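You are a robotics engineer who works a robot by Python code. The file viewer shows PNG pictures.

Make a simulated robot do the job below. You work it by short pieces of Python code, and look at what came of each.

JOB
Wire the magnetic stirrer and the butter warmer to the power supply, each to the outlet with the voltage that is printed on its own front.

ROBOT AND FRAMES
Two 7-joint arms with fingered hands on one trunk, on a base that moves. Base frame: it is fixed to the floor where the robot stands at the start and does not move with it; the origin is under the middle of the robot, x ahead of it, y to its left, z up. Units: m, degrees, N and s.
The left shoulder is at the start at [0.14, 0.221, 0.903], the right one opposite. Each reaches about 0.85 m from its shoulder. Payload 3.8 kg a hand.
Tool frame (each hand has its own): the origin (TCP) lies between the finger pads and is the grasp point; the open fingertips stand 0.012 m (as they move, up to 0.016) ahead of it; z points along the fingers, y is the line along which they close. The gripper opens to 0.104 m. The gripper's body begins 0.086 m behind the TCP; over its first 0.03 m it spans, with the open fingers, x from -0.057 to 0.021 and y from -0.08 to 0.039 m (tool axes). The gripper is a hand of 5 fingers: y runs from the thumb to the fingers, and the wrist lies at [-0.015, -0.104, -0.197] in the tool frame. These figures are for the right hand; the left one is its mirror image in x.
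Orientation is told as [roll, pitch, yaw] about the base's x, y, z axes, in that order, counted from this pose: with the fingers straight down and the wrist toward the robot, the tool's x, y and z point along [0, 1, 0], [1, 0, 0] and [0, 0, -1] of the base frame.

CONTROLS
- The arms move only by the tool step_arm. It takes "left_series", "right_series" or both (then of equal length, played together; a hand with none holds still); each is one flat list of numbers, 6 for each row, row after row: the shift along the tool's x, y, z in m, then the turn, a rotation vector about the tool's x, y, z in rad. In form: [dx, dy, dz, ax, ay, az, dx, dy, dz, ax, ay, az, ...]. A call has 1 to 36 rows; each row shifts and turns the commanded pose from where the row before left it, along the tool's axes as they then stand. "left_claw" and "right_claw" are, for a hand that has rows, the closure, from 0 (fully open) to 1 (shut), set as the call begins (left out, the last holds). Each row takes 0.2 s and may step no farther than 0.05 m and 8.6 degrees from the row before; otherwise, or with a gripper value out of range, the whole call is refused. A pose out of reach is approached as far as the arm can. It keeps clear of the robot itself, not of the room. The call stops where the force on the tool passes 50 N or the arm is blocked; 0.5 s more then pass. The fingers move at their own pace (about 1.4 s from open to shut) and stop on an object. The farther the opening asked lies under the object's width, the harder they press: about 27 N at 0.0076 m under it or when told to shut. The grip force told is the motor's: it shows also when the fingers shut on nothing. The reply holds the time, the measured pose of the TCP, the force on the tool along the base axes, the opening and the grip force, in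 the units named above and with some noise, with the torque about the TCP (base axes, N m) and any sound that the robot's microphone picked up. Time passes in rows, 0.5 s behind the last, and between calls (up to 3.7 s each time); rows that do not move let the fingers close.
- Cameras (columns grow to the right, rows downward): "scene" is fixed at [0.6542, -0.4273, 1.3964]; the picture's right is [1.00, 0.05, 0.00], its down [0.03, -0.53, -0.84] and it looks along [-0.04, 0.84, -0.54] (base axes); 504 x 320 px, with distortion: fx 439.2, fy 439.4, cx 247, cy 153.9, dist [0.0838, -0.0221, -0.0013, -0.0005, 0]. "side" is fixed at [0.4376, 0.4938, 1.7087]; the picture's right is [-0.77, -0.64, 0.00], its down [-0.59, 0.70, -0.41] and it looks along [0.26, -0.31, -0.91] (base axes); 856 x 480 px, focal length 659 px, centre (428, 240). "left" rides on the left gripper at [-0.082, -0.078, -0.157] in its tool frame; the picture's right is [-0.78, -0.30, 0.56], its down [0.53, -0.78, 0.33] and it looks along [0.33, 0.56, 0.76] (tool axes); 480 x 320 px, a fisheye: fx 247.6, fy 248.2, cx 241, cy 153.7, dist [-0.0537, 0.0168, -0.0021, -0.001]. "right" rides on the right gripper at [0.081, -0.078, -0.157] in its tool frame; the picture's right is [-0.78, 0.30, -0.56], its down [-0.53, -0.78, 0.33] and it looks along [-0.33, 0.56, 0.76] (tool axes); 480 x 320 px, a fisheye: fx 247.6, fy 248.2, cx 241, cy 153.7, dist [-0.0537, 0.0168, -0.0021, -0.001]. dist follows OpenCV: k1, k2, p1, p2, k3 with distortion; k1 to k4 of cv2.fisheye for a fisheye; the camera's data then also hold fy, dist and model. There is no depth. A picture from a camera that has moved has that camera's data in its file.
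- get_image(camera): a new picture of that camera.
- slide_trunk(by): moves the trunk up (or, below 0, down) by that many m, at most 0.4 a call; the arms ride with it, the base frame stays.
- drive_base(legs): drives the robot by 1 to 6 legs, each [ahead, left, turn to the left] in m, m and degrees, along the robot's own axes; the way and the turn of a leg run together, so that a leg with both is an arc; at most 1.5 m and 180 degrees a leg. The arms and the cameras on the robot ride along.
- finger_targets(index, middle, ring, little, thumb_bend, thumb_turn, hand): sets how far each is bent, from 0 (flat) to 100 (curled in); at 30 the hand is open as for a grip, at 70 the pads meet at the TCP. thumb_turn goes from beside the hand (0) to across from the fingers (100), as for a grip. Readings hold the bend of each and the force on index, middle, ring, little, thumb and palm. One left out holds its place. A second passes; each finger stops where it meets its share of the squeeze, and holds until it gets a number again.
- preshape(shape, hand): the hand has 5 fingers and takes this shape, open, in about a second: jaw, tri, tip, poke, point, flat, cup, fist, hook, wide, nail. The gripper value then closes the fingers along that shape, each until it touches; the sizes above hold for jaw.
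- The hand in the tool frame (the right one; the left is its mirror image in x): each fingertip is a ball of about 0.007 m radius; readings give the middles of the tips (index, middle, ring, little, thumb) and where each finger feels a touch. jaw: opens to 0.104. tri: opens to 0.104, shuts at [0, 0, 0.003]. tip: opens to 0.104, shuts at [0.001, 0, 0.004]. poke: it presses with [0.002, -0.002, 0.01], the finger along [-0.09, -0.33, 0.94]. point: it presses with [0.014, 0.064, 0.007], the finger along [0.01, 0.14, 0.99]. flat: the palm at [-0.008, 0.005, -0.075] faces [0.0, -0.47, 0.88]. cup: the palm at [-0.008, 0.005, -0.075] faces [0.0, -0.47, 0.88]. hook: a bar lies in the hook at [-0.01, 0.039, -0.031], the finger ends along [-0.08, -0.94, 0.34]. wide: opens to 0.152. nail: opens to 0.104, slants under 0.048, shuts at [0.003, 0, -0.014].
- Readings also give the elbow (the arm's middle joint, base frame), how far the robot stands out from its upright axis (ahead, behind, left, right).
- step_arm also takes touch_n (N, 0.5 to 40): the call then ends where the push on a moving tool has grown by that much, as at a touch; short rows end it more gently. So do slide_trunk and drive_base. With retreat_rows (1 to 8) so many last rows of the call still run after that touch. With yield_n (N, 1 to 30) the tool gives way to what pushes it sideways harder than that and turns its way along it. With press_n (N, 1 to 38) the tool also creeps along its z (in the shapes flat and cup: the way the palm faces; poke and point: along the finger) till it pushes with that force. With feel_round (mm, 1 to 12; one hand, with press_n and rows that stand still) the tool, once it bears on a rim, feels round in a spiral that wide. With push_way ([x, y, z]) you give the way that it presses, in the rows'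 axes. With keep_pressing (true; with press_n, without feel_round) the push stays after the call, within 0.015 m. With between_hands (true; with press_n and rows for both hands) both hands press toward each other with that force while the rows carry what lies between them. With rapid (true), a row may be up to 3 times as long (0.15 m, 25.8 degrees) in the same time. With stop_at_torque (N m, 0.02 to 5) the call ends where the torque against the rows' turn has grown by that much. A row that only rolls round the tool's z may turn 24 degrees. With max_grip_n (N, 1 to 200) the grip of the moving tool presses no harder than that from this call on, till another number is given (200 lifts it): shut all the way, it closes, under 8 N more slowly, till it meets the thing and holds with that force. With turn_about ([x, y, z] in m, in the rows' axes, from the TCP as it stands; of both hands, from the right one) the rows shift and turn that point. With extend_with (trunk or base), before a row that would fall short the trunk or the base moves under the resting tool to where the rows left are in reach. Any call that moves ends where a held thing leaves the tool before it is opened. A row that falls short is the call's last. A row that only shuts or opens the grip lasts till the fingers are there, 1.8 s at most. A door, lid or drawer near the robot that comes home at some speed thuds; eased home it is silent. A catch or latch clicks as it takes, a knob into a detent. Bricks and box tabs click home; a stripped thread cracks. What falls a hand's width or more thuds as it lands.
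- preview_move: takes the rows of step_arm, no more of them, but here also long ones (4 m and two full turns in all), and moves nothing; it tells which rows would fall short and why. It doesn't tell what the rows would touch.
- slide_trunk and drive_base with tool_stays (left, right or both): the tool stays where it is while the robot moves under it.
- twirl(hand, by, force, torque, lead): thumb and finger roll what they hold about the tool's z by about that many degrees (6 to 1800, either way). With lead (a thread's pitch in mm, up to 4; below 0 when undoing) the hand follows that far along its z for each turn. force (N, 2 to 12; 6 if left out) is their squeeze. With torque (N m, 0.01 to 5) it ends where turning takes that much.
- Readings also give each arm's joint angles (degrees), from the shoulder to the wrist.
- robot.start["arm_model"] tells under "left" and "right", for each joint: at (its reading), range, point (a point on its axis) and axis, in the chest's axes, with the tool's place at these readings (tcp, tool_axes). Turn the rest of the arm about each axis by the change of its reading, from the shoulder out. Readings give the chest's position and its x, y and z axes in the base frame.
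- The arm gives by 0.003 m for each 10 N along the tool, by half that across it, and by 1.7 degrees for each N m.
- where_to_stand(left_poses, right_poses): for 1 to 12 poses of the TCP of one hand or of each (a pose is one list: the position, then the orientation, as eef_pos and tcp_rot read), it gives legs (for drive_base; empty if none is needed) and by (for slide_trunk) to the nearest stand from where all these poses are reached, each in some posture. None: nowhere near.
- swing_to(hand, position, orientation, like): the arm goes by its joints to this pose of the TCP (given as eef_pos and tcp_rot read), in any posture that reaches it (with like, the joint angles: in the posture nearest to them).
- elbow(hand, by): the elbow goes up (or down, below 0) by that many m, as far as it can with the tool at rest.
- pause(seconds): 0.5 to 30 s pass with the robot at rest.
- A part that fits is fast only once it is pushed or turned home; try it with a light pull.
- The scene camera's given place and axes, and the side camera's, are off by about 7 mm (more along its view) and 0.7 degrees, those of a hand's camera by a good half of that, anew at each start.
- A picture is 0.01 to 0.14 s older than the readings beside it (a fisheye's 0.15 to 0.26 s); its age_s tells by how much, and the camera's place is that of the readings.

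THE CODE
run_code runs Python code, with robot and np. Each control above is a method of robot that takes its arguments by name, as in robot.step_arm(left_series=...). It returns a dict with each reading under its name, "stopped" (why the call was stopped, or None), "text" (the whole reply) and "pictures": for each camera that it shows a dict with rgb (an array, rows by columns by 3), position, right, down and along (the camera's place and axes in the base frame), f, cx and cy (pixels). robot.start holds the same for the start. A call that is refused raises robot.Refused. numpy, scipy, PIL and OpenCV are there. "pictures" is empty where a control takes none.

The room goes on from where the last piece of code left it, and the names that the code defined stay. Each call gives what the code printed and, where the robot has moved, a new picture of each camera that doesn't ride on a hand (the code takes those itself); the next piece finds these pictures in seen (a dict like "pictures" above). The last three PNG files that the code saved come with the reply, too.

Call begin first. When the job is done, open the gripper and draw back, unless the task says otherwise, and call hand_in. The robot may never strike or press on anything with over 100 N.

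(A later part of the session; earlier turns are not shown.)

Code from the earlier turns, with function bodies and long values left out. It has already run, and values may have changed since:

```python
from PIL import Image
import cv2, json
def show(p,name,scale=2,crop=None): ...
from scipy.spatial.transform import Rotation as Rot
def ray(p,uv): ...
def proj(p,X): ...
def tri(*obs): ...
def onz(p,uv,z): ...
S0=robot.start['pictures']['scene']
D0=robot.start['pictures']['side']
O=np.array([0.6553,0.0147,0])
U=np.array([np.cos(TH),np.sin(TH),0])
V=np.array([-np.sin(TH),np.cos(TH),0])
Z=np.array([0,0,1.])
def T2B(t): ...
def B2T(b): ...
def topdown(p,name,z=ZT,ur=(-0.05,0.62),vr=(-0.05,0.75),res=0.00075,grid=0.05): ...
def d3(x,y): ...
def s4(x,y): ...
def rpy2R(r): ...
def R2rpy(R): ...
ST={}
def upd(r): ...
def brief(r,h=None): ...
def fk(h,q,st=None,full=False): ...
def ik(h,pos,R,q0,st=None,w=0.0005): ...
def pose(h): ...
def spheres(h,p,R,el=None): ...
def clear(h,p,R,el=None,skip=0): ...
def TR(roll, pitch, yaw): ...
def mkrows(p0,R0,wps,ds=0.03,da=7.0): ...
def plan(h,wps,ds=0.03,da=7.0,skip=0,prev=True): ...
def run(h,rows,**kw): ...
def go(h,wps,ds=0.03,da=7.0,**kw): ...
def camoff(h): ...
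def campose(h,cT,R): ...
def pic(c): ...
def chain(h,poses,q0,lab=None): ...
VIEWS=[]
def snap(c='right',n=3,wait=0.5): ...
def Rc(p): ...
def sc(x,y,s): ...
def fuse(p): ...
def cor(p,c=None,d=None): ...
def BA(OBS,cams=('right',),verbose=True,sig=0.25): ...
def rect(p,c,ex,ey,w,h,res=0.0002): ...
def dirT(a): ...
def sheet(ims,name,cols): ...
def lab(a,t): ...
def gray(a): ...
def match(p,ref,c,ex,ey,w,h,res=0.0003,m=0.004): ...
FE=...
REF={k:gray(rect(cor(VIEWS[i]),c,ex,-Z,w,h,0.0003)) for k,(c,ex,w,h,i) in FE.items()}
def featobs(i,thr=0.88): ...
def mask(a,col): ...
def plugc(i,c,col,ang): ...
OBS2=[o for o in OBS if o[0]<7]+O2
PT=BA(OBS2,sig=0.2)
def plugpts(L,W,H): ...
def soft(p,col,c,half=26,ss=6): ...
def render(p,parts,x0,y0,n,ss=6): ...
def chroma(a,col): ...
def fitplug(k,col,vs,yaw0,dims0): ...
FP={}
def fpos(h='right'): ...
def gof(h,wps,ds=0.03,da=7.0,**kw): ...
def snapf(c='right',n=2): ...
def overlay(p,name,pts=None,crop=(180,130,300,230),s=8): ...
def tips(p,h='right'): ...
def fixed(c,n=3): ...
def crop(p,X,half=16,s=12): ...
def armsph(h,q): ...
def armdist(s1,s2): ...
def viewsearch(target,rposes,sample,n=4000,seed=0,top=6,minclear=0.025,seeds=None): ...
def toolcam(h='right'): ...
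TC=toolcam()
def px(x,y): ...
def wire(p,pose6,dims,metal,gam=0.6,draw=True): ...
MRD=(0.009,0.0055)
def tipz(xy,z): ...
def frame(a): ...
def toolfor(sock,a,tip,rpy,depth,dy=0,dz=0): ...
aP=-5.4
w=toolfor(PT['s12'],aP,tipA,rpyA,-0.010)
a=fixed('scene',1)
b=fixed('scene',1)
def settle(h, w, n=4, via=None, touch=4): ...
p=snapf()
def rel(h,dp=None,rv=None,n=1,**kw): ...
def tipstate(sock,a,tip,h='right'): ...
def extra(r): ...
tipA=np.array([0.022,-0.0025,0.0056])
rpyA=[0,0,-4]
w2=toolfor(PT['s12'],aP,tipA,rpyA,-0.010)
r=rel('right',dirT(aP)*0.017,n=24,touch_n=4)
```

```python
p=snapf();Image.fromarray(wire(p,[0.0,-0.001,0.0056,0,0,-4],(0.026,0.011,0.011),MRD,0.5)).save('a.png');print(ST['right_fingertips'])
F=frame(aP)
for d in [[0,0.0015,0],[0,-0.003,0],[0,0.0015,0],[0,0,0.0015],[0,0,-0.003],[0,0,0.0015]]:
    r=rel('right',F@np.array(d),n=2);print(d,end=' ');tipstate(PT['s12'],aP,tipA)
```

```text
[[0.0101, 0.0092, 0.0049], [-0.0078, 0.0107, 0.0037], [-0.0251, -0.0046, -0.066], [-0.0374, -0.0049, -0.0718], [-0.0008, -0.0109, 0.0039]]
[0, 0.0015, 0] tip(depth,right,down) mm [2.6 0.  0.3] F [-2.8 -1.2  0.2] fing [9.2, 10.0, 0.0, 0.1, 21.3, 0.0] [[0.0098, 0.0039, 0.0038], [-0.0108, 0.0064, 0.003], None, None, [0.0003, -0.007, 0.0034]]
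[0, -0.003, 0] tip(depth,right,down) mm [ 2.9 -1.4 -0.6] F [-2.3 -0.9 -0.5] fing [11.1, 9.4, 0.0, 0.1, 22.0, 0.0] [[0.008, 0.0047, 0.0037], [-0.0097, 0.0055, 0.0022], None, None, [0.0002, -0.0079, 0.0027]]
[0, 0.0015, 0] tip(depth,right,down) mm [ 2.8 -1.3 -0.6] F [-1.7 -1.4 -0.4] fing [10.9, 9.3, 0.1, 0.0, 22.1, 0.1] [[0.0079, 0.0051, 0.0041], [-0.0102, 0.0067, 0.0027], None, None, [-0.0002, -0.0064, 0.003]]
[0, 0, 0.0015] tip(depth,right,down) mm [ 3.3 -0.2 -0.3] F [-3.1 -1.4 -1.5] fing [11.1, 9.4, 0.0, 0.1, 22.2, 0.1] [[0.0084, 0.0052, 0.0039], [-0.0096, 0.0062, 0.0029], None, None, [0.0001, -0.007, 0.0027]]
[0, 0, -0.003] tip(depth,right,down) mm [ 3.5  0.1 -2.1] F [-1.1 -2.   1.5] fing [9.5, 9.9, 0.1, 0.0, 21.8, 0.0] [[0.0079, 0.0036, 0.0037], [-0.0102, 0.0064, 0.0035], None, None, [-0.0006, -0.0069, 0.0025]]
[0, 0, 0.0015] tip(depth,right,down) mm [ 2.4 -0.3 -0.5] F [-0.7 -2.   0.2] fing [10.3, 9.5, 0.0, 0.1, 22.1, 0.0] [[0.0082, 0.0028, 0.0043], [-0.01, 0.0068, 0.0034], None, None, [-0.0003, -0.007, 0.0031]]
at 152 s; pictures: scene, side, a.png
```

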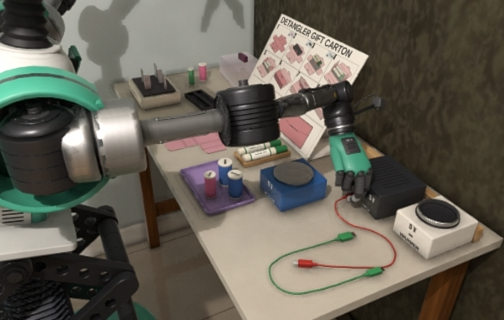

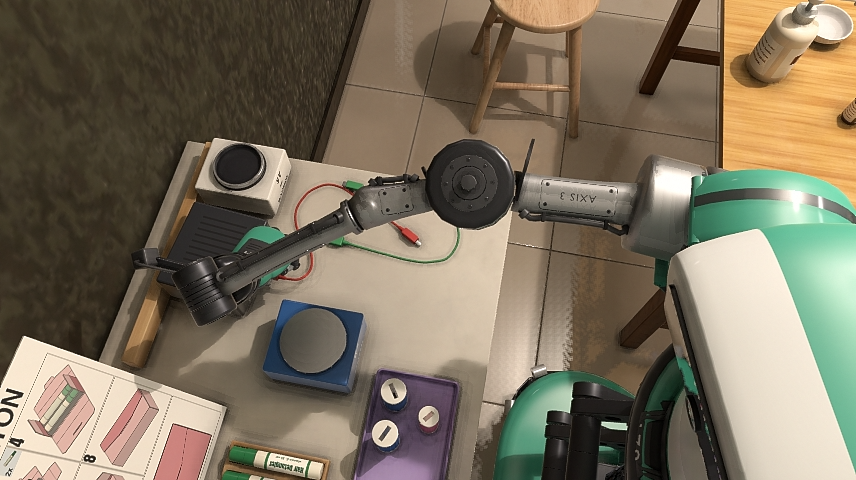

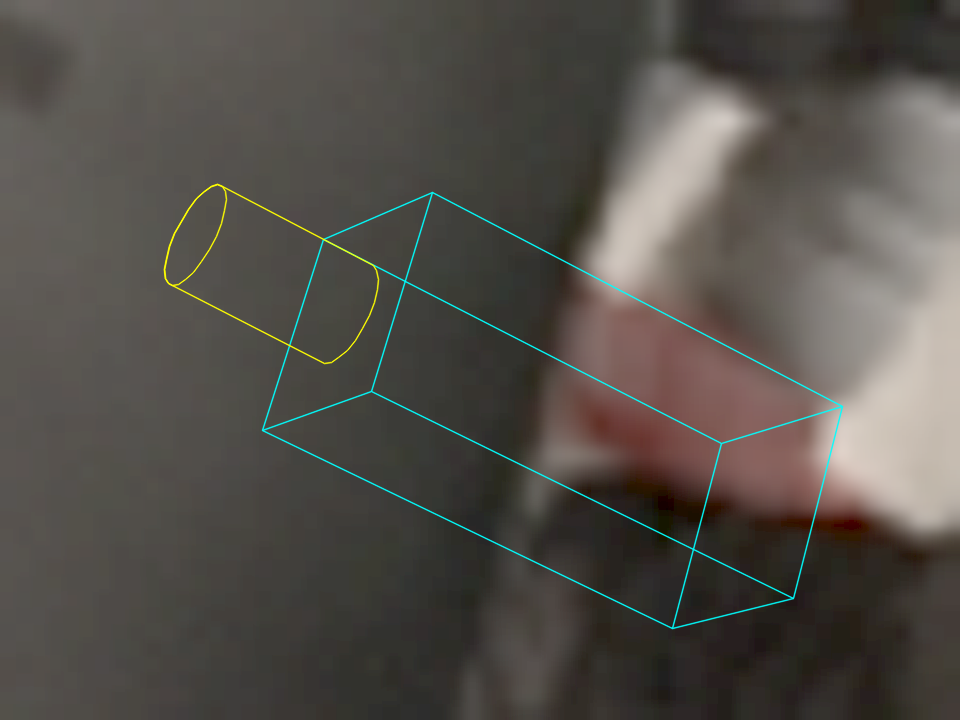

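```python
def shift(a,b,box):
    x0,y0,x1,y1=box;A=gray(a['rgb'])[y0:y1,x0:x1];Bm=gray(b['rgb'])[y0:y1,x0:x1]
    wm=np.eye(2,3,dtype=np.float32)
    try: cc,wm=cv2.findTransformECC(A,Bm,wm,cv2.MOTION_TRANSLATION,(3,100,1e-6),None,3);return wm[:,2].round(2),round(cc,3)
    except Exception as e: return None
sn=fixed('scene');sd=fixed('side')
print('ps right',shift(S0,sn,(395,165,430,195)),'ps side',shift(D0,sd,(178,195,235,225)),'warm',shift(D0,sd,(200,135,290,200)),'stir',shift(D0,sd,(258,325,365,395)))
for i in range(4):
    r=rel('right',dirT(aP)*0.0015,n=3,touch_n=10);extra(r);tipstate(PT['s12'],aP,tipA)
    if -F[:,0]@np.array(ST['right_mean force'])>9: break
sn=fixed('scene');sd=fixed('side')
print('ps right',shift(S0,sn,(395,165,430,195)),'ps side',shift(D0,sd,(178,195,235,225)))
p=snapf();Image.fromarray(wire(p,[0.0,-0.001,0.0056,0,0,-4],(0.026,0.011,0.011),MRD,0.5)).save('a.png');print(ST['right_fingertips'])
show(sn,'b.png',12,(325,165,395,225))
```

```text
ps right (array([ 0.03, -0.02], dtype=float32), 0.984) ps side (array([ 0.02, -0.02], dtype=float32), 1.0) warm (array([ 0.02, -0.02], dtype=float32), 1.0) stir (array([-0.07,  0.31], dtype=float32), 0.829)
None | right joints allow a turn about the tool's z of: [10.0, -120.0]
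tip(depth,right,down) mm [ 3.6  0.1 -0.9] F [-4.3 -1.4 -0.1] fing [10.6, 9.9, 0.1, 0.0, 21.9, 0.1] [[0.0065, 0.0054, 0.0049], [-0.0102, 0.0059, 0.0025], None, None, [-0.0011, -0.0075, 0.0025]]
None | right joints allow a turn about the tool's z of: [10.0, -120.0]
tip(depth,right,down) mm [ 3.8  0.2 -0.6] F [-5.6 -1.2 -0.4] fing [10.8, 9.9, 0.0, 0.0, 21.7, 0.0] [[0.0066, 0.0045, 0.0042], [-0.01, 0.0066, 0.0027], None, None, [-0.0011, -0.0062, 0.0033]]
None | right joints allow a turn about the tool's z of: [10.0, -120.0]
tip(depth,right,down) mm [ 5.3  0.8 -0.3] F [-8.1 -1.2 -1.4] fing [10.5, 10.1, 0.0, 0.0, 22.0, 0.1] [[0.0069, 0.0034, 0.004], [-0.0092, 0.0063, 0.0034], None, None, [-0.0019, -0.0066, 0.003]]
None | right joints allow a turn about the tool's z of: [0.0, -120.0]
tip(depth,right,down) mm [ 6.5  0.9 -0.3] F [-8.8 -1.9 -0.1] fing [10.2, 10.2, 0.1, 0.0, 22.4, 0.1] [[0.0083, 0.0037, 0.0041], [-0.0119, 0.0061, 0.0035], None, None, [-0.0023, -0.007, 0.0033]]
ps right (array([-0.02, -0.  ], dtype=float32), 0.983) ps side (array([-0.01, -0.01], dtype=float32), 0.999)
[[0.0082, 0.0077, 0.0042], [-0.0108, 0.012, 0.004], [-0.0251, -0.0046, -0.066], [-0.0374, -0.0049, -0.0718], [-0.0015, -0.0107, 0.0021]]
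at 158 s; pictures: scene, side, a.png, b.png
```

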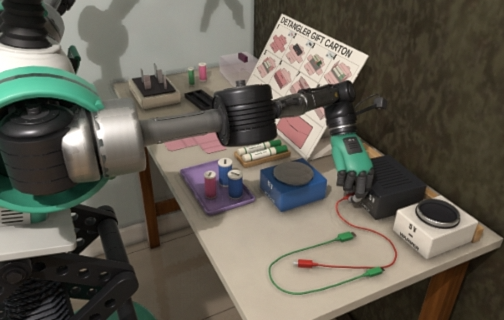

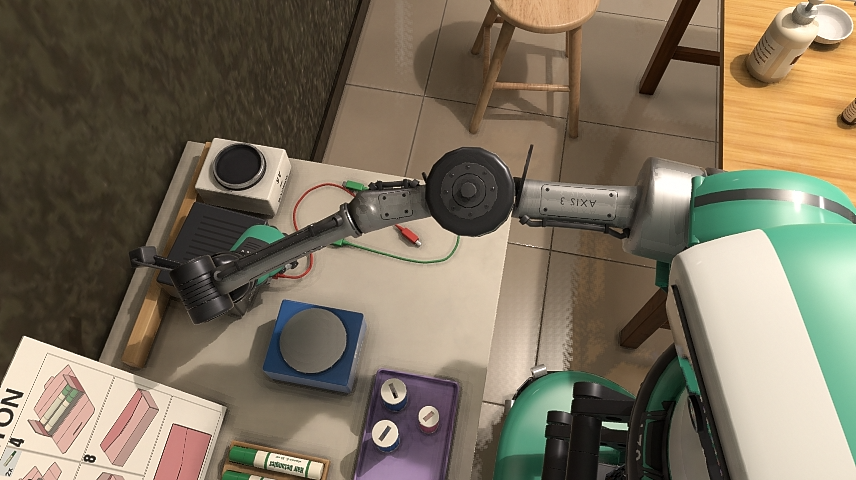

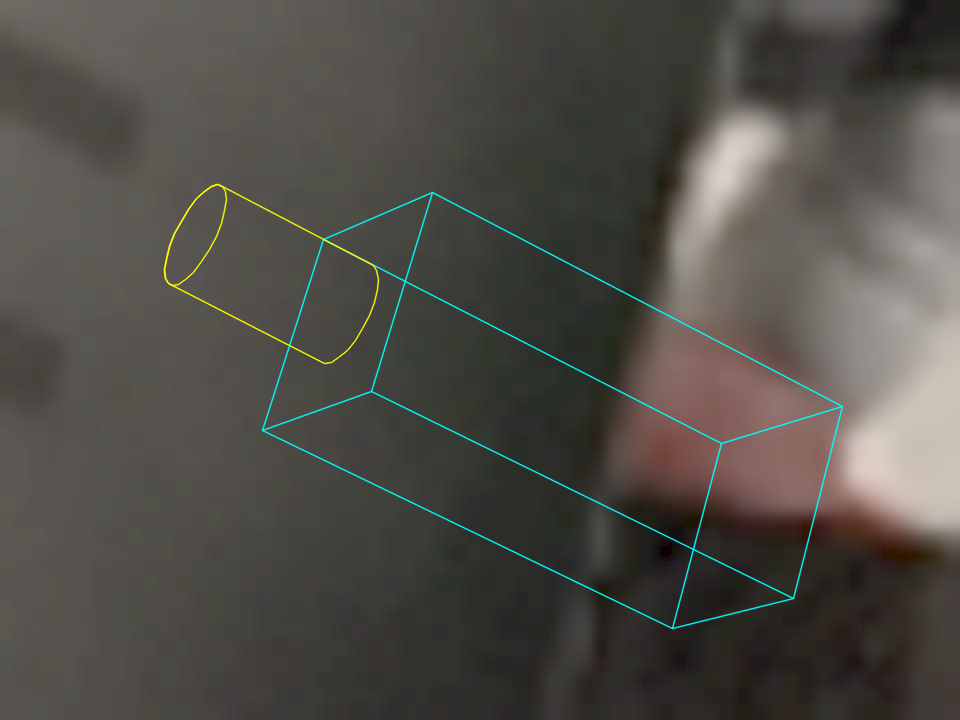

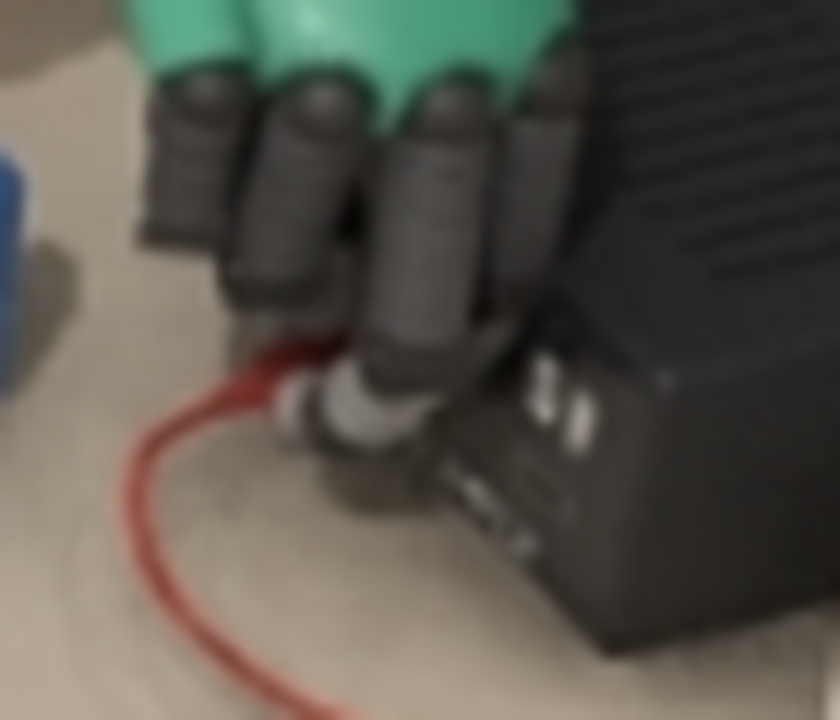

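```python
ims=[]
for i in range(6):
    r=rel('right',dirT(aP)*0.0015,n=3,touch_n=10);extra(r);tipstate(PT['s12'],aP,tipA);print(ST['right_torque'])
    ims.append(cv2.resize(wire(pic('right'),[0.0,-0.001,0.0056,0,0,-4],(0.026,0.011,0.011),MRD,0.5),None,fx=0.6,fy=0.6))
    if -F[:,0]@np.array(ST['right_mean force'])>15: break
sheet(ims,'a.png',3)
sn=fixed('scene');sd=fixed('side')
print('ps right',shift(S0,sn,(395,165,430,195)),'ps side',shift(D0,sd,(178,195,235,225)))
```

```text
None | right joints allow a turn about the tool's z of: [0.0, -120.0]
tip(depth,right,down) mm [ 8.8  1.5 -1.1] F [-7.8 -0.4 -0.5] fing [11.1, 10.1, 0.1, 0.0, 21.6, 0.0] [[0.0083, 0.004, 0.0034], [-0.0108, 0.0061, 0.0029], None, None, [-0.0009, -0.0073, 0.003]]
[0.02, 0.03, 0.01]
None | right joints allow a turn about the tool's z of: [0.0, -120.0]
tip(depth,right,down) mm [ 9.6  0.9 -0.4] F [-8.9 -0.6 -0.6] fing [11.0, 9.9, 0.0, 0.0, 21.5, 0.0] [[0.0079, 0.0031, 0.004], [-0.0117, 0.0064, 0.0024], None, None, [-0.0013, -0.0069, 0.0023]]
[0.0, 0.02, 0.02]
None | right joints allow a turn about the tool's z of: [0.0, -120.0]
tip(depth,right,down) mm [10.9  0.8 -0.4] F [-9.3 -1.  -0.9] fing [12.0, 8.9, 0.0, 0.0, 20.8, 0.0] [[0.0074, 0.0055, 0.0042], [-0.0103, 0.0057, 0.0032], None, None, [-0.0016, -0.007, 0.0032]]
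[0.03, 0.02, 0.01]
None | right joints allow a turn about the tool's z of: [0.0, -120.0] / heard: snap
tip(depth,right,down) mm [13.   1.4  0.2] F [-10.5   0.4  -1.3] fing [13.8, 8.9, 0.1, 0.0, 20.4, 0.0] [[0.0076, 0.0056, 0.0043], [-0.0099, 0.0062, 0.0033], None, None, [-0.0002, -0.0053, 0.0027]]
[0.06, -0.02, -0.09]
None | right joints allow a turn about the tool's z of: [0.0, -120.0]
tip(depth,right,down) mm [13.2  1.3  0.2] F [-11.4   0.8  -1.4] fing [14.2, 8.9, 0.0, 0.1, 20.5, 0.1] [[0.0079, 0.0047, 0.0044], [-0.0094, 0.0062, 0.0032], None, None, [0.0, -0.0059, 0.0028]]
[0.09, -0.03, -0.07]
None | right joints allow a turn about the tool's z of: [0.0, -120.0]
tip(depth,right,down) mm [16.7  3.6 -0.3] F [-9.9  3.7 -0. ] fing [16.6, 10.9, 0.0, 0.0, 20.5, 0.0] [[0.0091, 0.0047, 0.004], [-0.0119, 0.0066, 0.0031], None, None, [0.0001, -0.0063, 0.0032]]
[0.08, -0.13, -0.09]
ps right (array([2.92, 0.79], dtype=float32), 0.727) ps side (array([-5.98, -2.19], dtype=float32), 0.814)
at 167 s; pictures: scene, side, a.png
```

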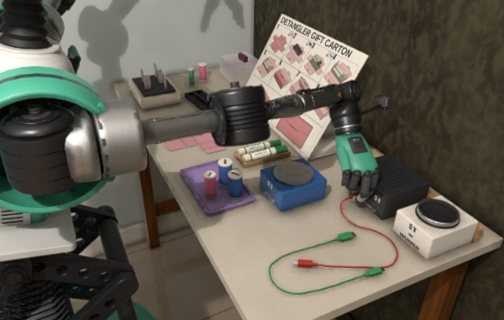

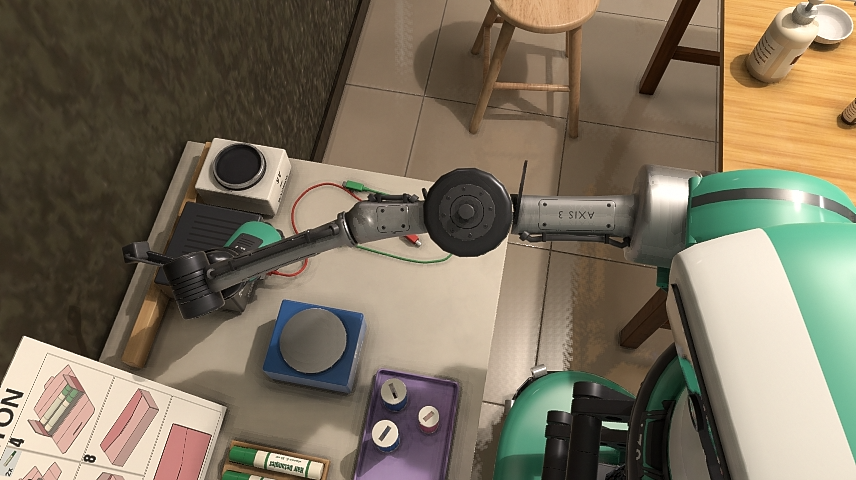

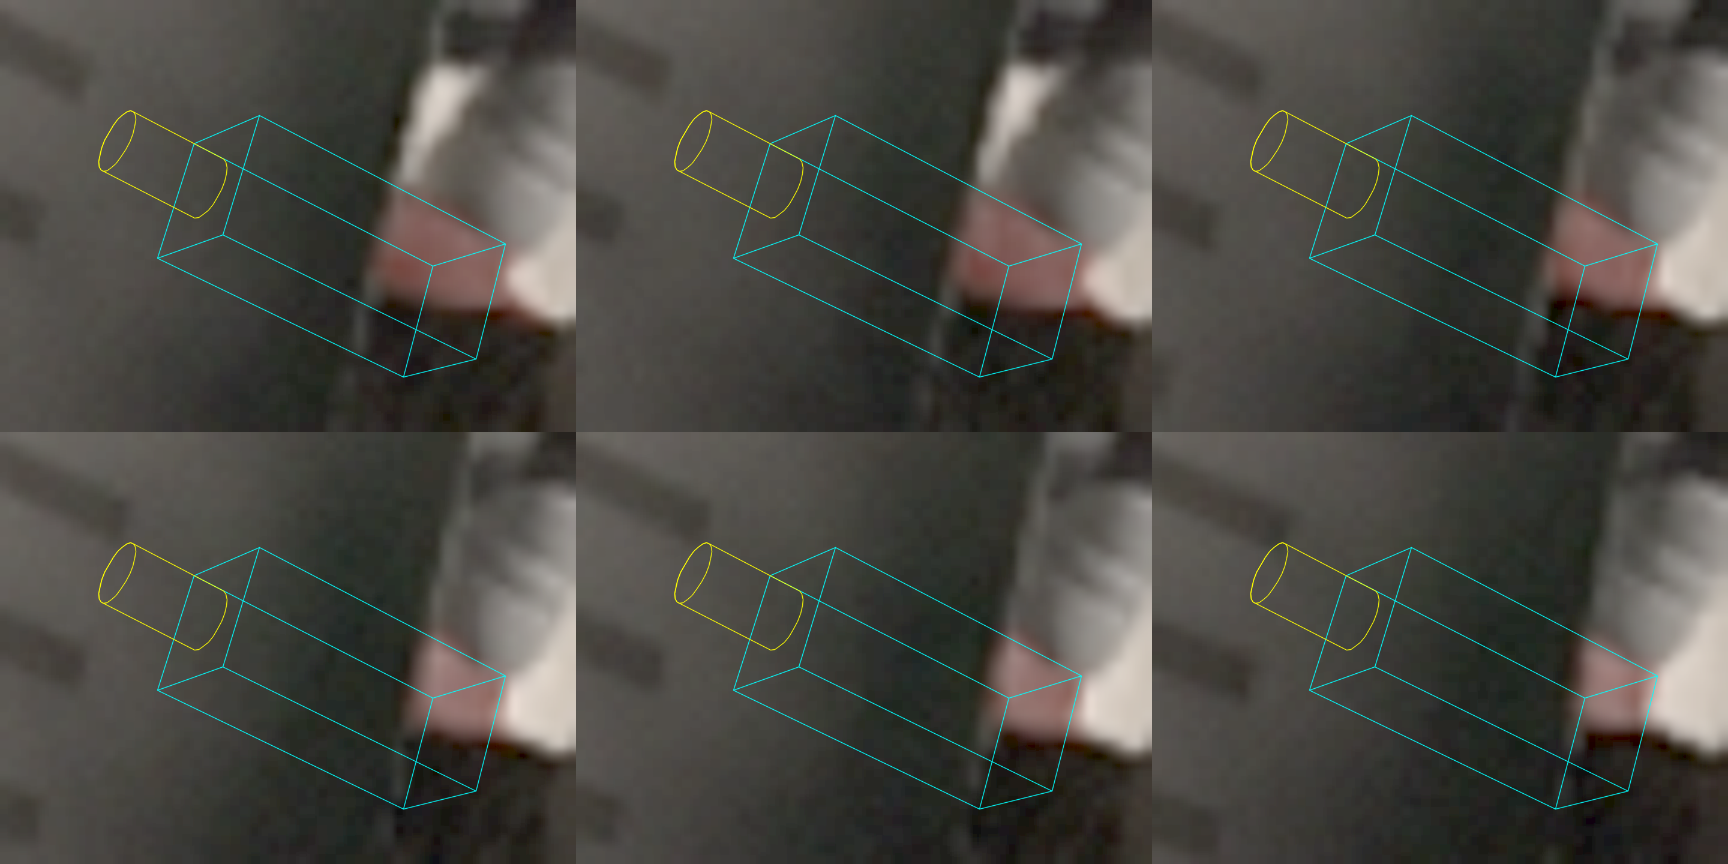

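```python
for i in range(8):
    r=rel('right',-dirT(aP)*0.0012+F[:,1]*(0.0005 if i<3 else 0),n=2);extra(r);tipstate(PT['s12'],aP,tipA)
    if F[:,0]@np.array(ST['right_mean force'])>2.0: break
```

```text
None | right joints allow a turn about the tool's z of: [0.0, -120.0]
tip(depth,right,down) mm [16.   3.7 -0.4] F [-6.3  2.3 -1.2] fing [13.8, 10.3, 0.0, 0.0, 20.4, 0.0] [[0.0093, 0.0046, 0.0043], [-0.0099, 0.0072, 0.0034], None, None, [0.0, -0.0058, 0.0035]]
None | right joints allow a turn about the tool's z of: [0.0, -120.0]
tip(depth,right,down) mm [15.6  4.2 -0.3] F [-3.3  1.2 -1. ] fing [13.0, 9.8, 0.0, 0.0, 20.3, 0.0] [[0.0089, 0.0048, 0.0041], [-0.0087, 0.0068, 0.0037], None, None, [0.0003, -0.0069, 0.0033]]
None | right joints allow a turn about the tool's z of: [0.0, -120.0]
tip(depth,right,down) mm [13.8  4.3 -0. ] F [ 1.1  0.7 -0.9] fing [11.8, 9.7, 0.0, 0.0, 20.4, 0.0] [[0.0096, 0.0046, 0.0033], [-0.0087, 0.0055, 0.0026], None, None, [0.0012, -0.005, 0.003]]
None | right joints allow a turn about the tool's z of: [0.0, -120.0]
tip(depth,right,down) mm [14.4  3.8 -0.2] F [ 3.9  1.7 -1.6] fing [12.2, 9.8, 0.0, 0.0, 19.9, 0.0] [[0.0099, 0.0057, 0.0036], [-0.0095, 0.0058, 0.0043], None, None, [0.0009, -0.0055, 0.0039]]
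at 171 s; pictures: scene, side
```

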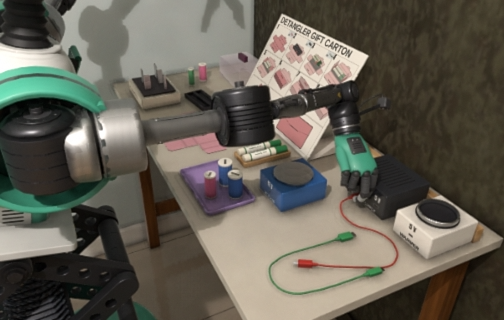

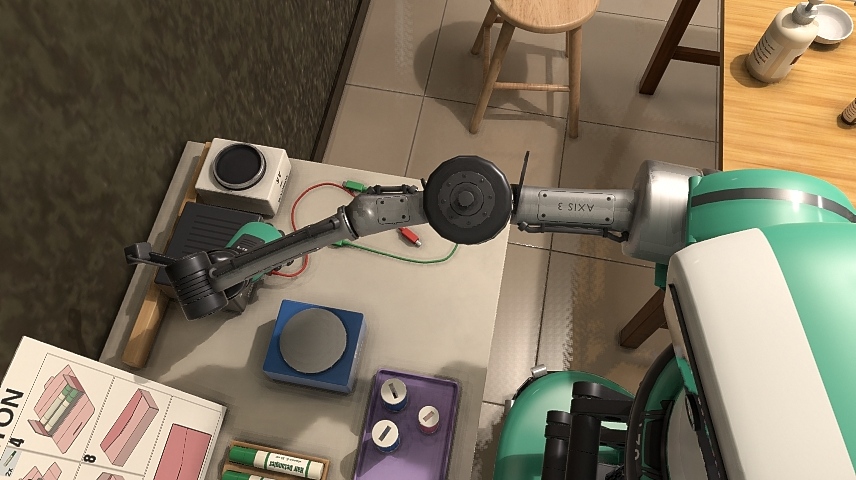

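```python
r=rel('right',dirT(aP)*0.0012,n=2)
r=run('right',[[0]*6]*5,right_claw=0.76);extra(r);print(r['right_finger forces'],r['right_fingertips'])
r=rel('right',-dirT(aP)*0.004,n=3,touch_n=3);extra(r)
r=rel('right',Z*0.03,n=8,touch_n=3);extra(r)
r=go('right',[(T2B([0.32,0.21,0.87]),pose('right')[1]),(T2B([0.20,0.12,0.87]),TR(0,0,-50))])
p=snapf();show(p,'a.png',3)
```

```text
t=174.3 stop=None
 right T=[0.3558 0.2085 0.7959] rot=[-0.1, 0.3, -70.4] F=[0.2, 0.2, -0.5] w=0.0269 g=0.1 q=[100.6, 1.8, -114.8, 32.6, 81.7, -98.6, 128.8]
None | right joints allow a turn about the tool's z of: [0.0, -120.0]
[0.0, 0.1, 0.0, 0.0, 0.2, 0.0] [[0.0097, 0.0198, 0.0043], [-0.0093, 0.0197, 0.0042], [-0.0247, -0.0066, -0.0545], [-0.0358, -0.0084, -0.0624], [0.0003, -0.0208, 0.0026]]
None | right joints allow a turn about the tool's z of: [0.0, -120.0]
None | right joints allow a turn about the tool's z of: [10.0, -190.0]
t=180.1 stop=None
 right T=[0.1997 0.1216 0.8683] rot=[-0.1, -0.1, -20.9] F=[0.0, 0.5, -0.3] w=0.0269 g=0.0 q=[127.7, 58.4, -122.2, 122.1, 61.2, -88.5, 113.6]
at 181 s; pictures: scene, side, a.png
```

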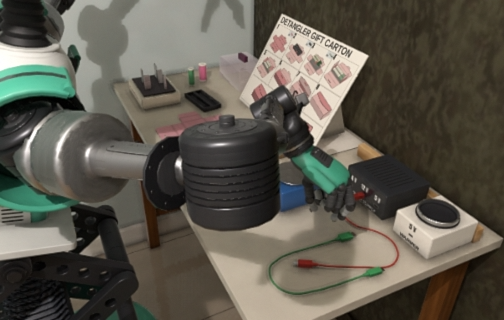

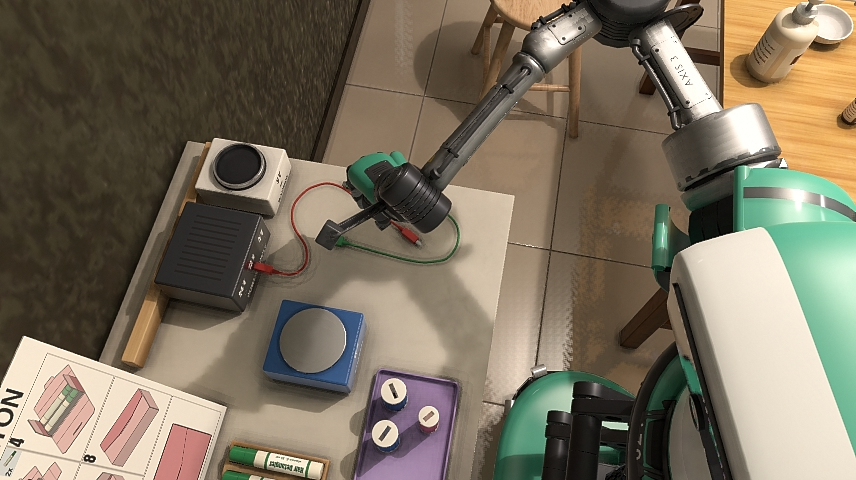

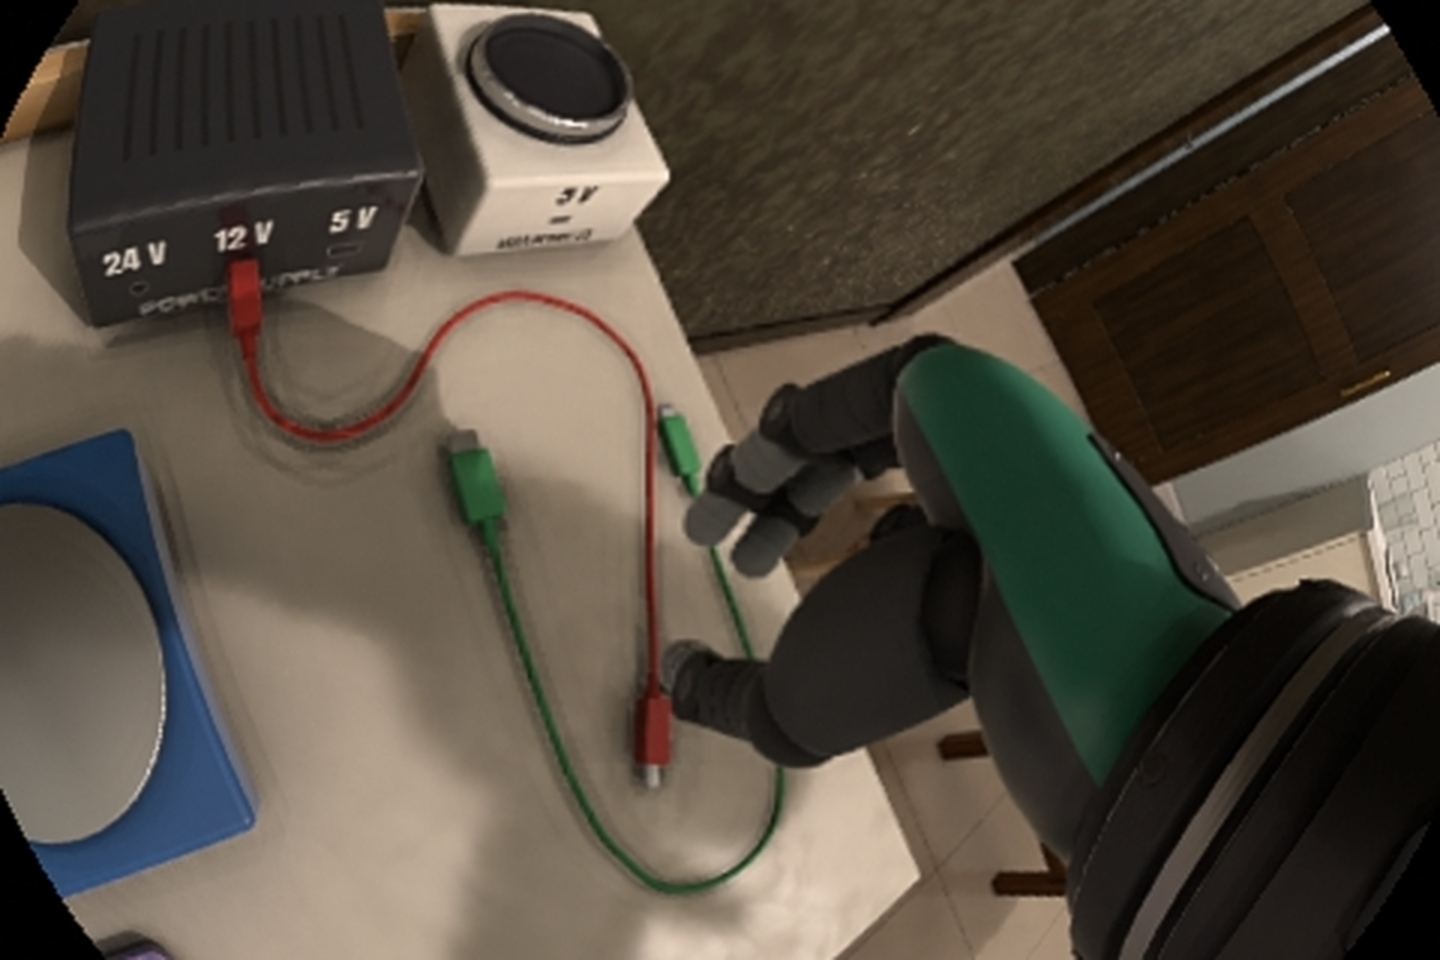

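```python
i0=len(VIEWS)-1
vl=[([0.12,0.16,0.98],TR(0,-18,-5)),([0.03,0.24,0.96],TR(0,-22,5)),([0.04,0.16,0.99],TR(0,-8,35)),([0.07,0.06,1.0],TR(0,0,75))]
vw=[campose('right',c,R) for c,R in vl]
ims=[]
for w in vw:
    rows=plan('right',[w],prev=False)
    r=run('right',rows)
    if r['stopped']: break
    ims.append(snapf()['rgb'])
Image.fromarray(np.vstack([np.hstack(ims[0:2]),np.hstack(ims[2:4])])).resize((1920,1280),Image.LANCZOS).save('a.png')
print(i0,len(VIEWS))
```

```text
rows 7 clear (np.float64(0.0925), 'table', 0) ikerr 0.0 q [ 129.   86. -132.  127.   28.  -46.   74.]
t=182.5 stop=None
 right T=[0.2346 0.0679 0.856 ] rot=[0.1, -18.1, 23.9] F=[0.0, 0.3, -0.6] w=0.0269 g=0.1 q=[126.0, 86.8, -127.7, 127.5, 29.2, -47.1, 72.5]
rows 5 clear (np.float64(0.0813), 'table', 0) ikerr 0.0099 q [ 101.   86. -111.  142.   12.  -51.   82.]
t=185.2 stop=None
 right T=[0.1683 0.1731 0.8441] rot=[0.3, -22.2, 33.7] F=[0.3, 0.0, 0.0] w=0.0269 g=0.0 q=[115.8, 84.3, -128.3, 143.1, 8.1, -52.6, 86.5]
rows 5 clear (np.float64(0.0818), 'table', 0) ikerr 0.0 q [ 123.   88. -123.  128.   77.  -35.    7.]
t=187.2 stop=None
 right T=[0.1679 0.1492 0.8452] rot=[-0.2, -7.8, 64.2] F=[0.7, 0.2, -0.2] w=0.0269 g=0.1 q=[121.0, 88.4, -121.3, 127.6, 78.0, -35.4, 6.7]
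rows 6 clear (np.float64(0.081), 'table', 0) ikerr 0.0 q [ 119.   77. -117.  105.  123.  -57.  -61.]
t=189.4 stop=None
 right T=[0.1691 0.1135 0.843 ] rot=[0.1, -0.1, 104.0] F=[-0.4, 0.4, -0.4] w=0.0269 g=0.0 q=[116.9, 77.5, -115.0, 105.1, 123.1, -57.3, -61.4]
23 28
at 190 s; pictures: scene, side, a.png
```

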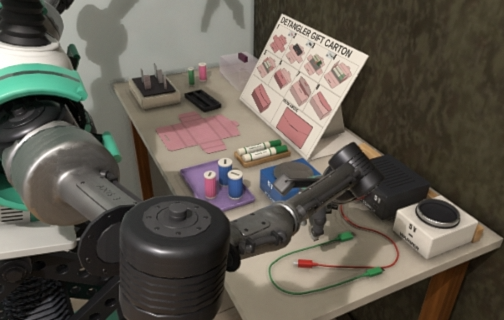

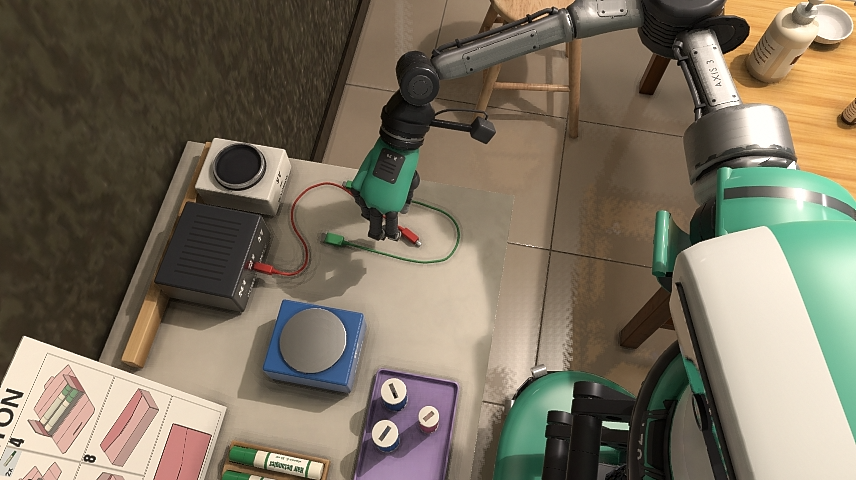

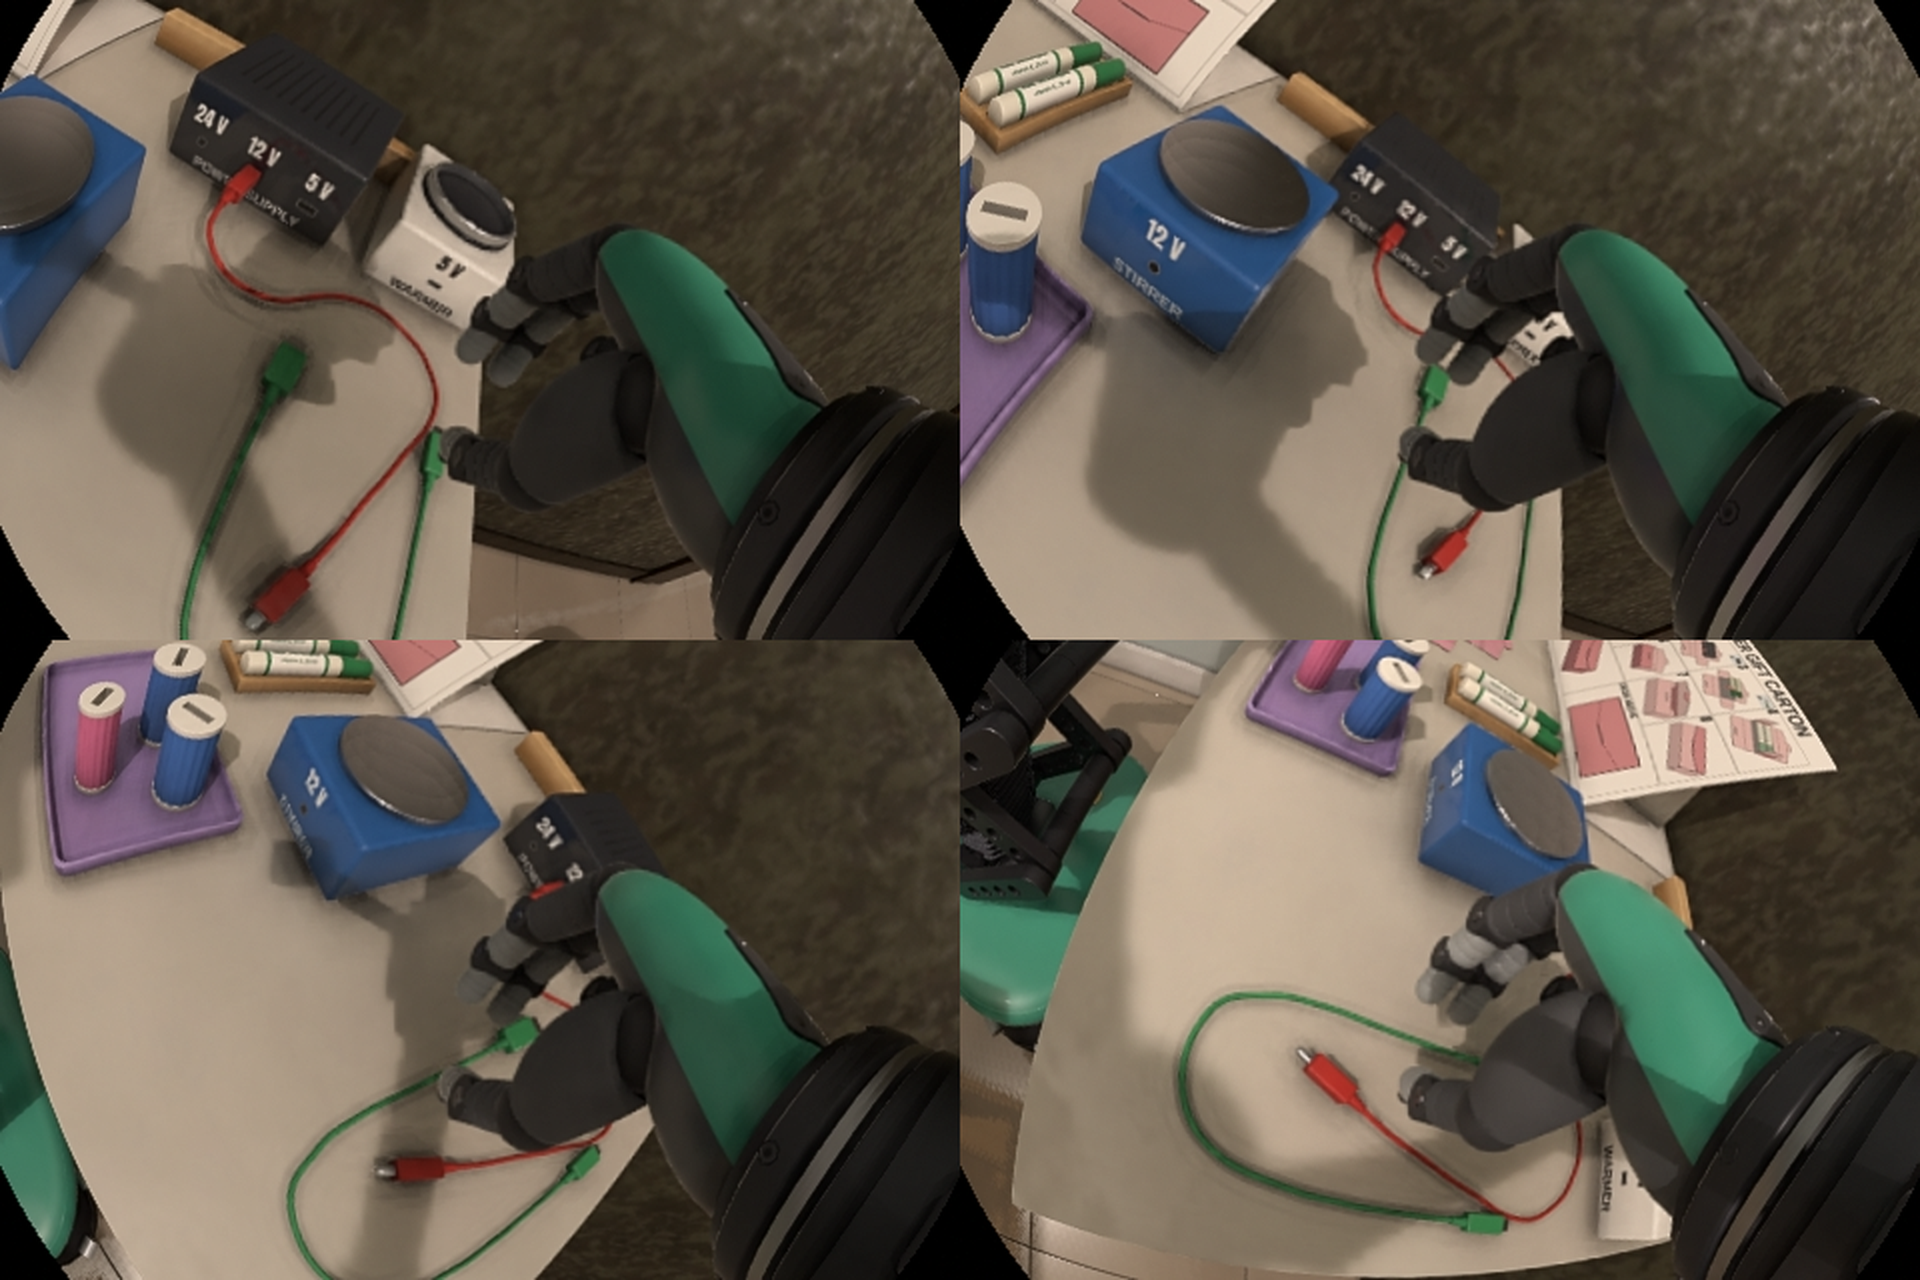

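```python
def featobs2(i,keys,suffix='',m=0.004,thr=0.87,guess=None,ex_=None):
    o=[];p=cor(VIEWS[i])
    for k in keys:
        c,ex,w,h,_=FE[k];c=(guess or {}).get(k,PT.get(k+suffix,PT.get(k,c)))
        mm=match(p,REF[k],c,ex if ex_ is None else ex_,-Z,w,h,m=m)
        if mm and mm[0]>thr: o.append((i,k+suffix,tuple(mm[1])))
    return o
gs={'L24':PT['L24']+U*0.002-V*0.003,'L12':PT['L12']+U*0.005-V*0.003,'L5':PT['L5']+U*0.008-V*0.003}
O3=[]
for i in range(23,28):
    O3+=featobs2(i,['LW5','LWW','LWs','LS12','LSS'])+featobs2(i,['L24','L12','L5'],'b',0.008,guess=gs,ex_=dirT(-91))
for i,k,c,col in[(23,'gA',PT['gA'],'g'),(24,'gA',PT['gA'],'g'),(25,'gA',PT['gA'],'g')]:
    uv=plugc(i,c,col,0)
    if uv and i==23: O3.append((i,k,uv))
O3+=[(25,'sst',sc(194,268,2)),(23,'s5b',sc(343,249,3)),(24,'s5b',sc(306,207,2))]
print([(i,k) for i,k,_ in O3])
PT0=dict(PT)
PT=BA(OBS2+O3,sig=0.2)
PT['rB2']=tri((cor(VIEWS[23]),sc(654,731,3)),(cor(VIEWS[24]),sc(283,593,2)),(cor(VIEWS[26]),sc(420,529,2)),(cor(VIEWS[27]),sc(370,438,2)))[0]
FP['rB2']=fitplug('rB2','r',[23,24,25,26,27],152,[26,11,10])
```

```text
[(23, 'LW5'), (23, 'LWW'), (23, 'LWs'), (23, 'L24b'), (23, 'L12b'), (23, 'L5b'), (24, 'LW5'), (24, 'LWW'), (24, 'LWs'), (24, 'L24b'), (24, 'L12b'), (24, 'L5b'), (25, 'LWs'), (25, 'LS12'), (25, 'L24b'), (25, 'L12b'), (25, 'L5b'), (26, 'LS12'), (26, 'L24b'), (27, 'LWW'), (27, 'LWs'), (23, 'gA'), (25, 'sst'), (23, 's5b'), (24, 's5b')]
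right [-0.0006 -0.0004 -0.005  -0.0008  0.0019 -0.0026] sd [0.0006 0.0005 0.0004 0.0013 0.0013 0.0014]
rms 0.1246494727483319 n 115
L12 [0.364  0.2115 0.8057] [0.0006 0.0006 0.0009]
L12b [0.3709 0.2052 0.8055] [0.0007 0.0007 0.001 ]
L24 [0.3678 0.2541 0.8055] [0.0005 0.0007 0.0009]
L24b [0.3715 0.2478 0.8054] [0.0007 0.0008 0.001 ]
L5 [0.3603 0.1689 0.8062] [0.0006 0.0005 0.0009]
L5b [0.3702 0.1623 0.806 ] [0.0008 0.0005 0.001 ]
LPOW [0.366  0.2363 0.773 ] [0.0009 0.0011 0.0012]
LS12 [0.1869 0.3065 0.8045] [0.0005 0.0006 0.0008]
LSS [0.1868 0.3064 0.7737] [0.0006 0.0007 0.001 ]
LW5 [0.3715 0.0608 0.8012] [0.0008 0.0004 0.0009]
LWW [0.3716 0.0605 0.776 ] [0.0008 0.0004 0.001 ]
LWs [0.3712 0.0605 0.7877] [0.0008 0.0004 0.001 ]
gA [0.2688 0.1311 0.7659] [0.0004 0.0003 0.001 ]
gB [0.2607 0.0309 0.7641] [0.0006 0.0004 0.0011]
rA [0.166  0.2046 0.7681] [0.0004 0.0004 0.0013]
rB [0.1546 0.1055 0.7678] [0.0004 0.0004 0.0013]
s12 [0.3639 0.2112 0.7883] [0.0006 0.0006 0.0009]
s24 [0.3685 0.2542 0.7878] [0.0009 0.0011 0.0011]
s5 [0.3595 0.169  0.7891] [0.0007 0.0005 0.001 ]
s5b [0.3699 0.1626 0.7882] [0.0009 0.0006 0.0012]
sst [0.1865 0.3062 0.7889] [0.0006 0.0007 0.0009]
sw [0.3709 0.0608 0.7884] [0.0008 0.0004 0.001 ]
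view 0 11 0.31 [ 0.5 -0.2 -1.  -0.7  0.4  0.2]
view 1 7 0.38 [ 0.4  0.1 -0.1 -0.6  0.5  0.2]
view 2 11 0.78 [ 0.6 -0.1  0.2  0.7 -1.7 -0.4]
view 3 13 0.36 [-0.1 -0.9  0.3  0.  -0.6 -0.4]
view 4 4 0.49 [ 0.1  0.7  0.3  0.5 -0.4  0.6]
view 5 8 0.37 [-0.7  0.8 -0.5 -0.1  0.6  1.2]
view 6 10 0.52 [ 0.3 -0.4  0.2 -0.  -0.2 -1.2]
view 7 9 0.1 [-0.1  0.1 -0.3  0.4  0.5  0.9]
view 8 9 0.21 [-0.   0.1 -0.   0.2  0.5  0.4]
view 9 6 0.25 [-0.4  0.3  0.2  1.3 -0.2 -0.4]
view 10 2 0.06 [-0.2 -0.2 -0.  -0.3  0.3  0.2]
view 23 8 0.13 [-0.1 -0.  -0.1  0.1  0.4 -0.3]
view 24 7 0.2 [-0.2 -0.   0.3  0.1 -0.4 -0. ]
view 25 6 0.18 [-0.3 -0.2  0.1 -0.2  0.2 -1.5]
view 26 2 0.05 [ 0.3 -0.2 -0.1 -0.5 -0.2 -0.9]
view 27 2 0.1 [-0.2  0.2 -0.1  0.3  0.5  0.8]
rB2 [0.1542 0.1023 0.767 ] [150.2  25.6  11.1   6.9]
at 190 s; pictures: none, as the robot has not moved
```

```python
def pickplug(c,head,xoff,claw=0.72,zt=0.7724):
    Rg=TR(0,0,head-90);g=np.array(c)-Rg[:,0]*xoff;g[2]=zt
    r=gof('right',[(g+Z*0.03,Rg)],right_claw=claw)
    est=settle('right',(g+Z*0.002,Rg),3,Z*0.02,touch=3)
    return g,Rg,est
g,Rg,est=pickplug(FP['rB2'][0],150.2,0.002)
p=snapf();DR=(0.026,0.011,0.011)
c=Rg.T@(np.r_[FP['rB2'][0][:2],0.7665]-est);print(c)
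Image.fromarray(wire(p,[*c,0,0,0],DR,MRD)).save('a.png');overlay(p,'b.png',tips(p));
```

```text
t=191.5 stop=None
 right T=[0.1556 0.1014 0.803 ] rot=[0.3, 0.0, 89.3] F=[-0.1, 0.3, 0.3] w=0.0301 g=0.1 q=[113.7, 84.0, -117.6, 111.4, 112.8, -46.1, -47.4]
errs mm [[0.0, 0.0, 0.0], [0.1, 0.4, 0.1], [-1.0, 0.4, -0.1], [0.0, 0.0, -0.5]] est-target [ 0.08 -0.06 -0.13] rot err [0.03 0.21 0.08]
[0.0021 0.     0.0078]
at 197 s; pictures: scene, side, a.png, b.png
```

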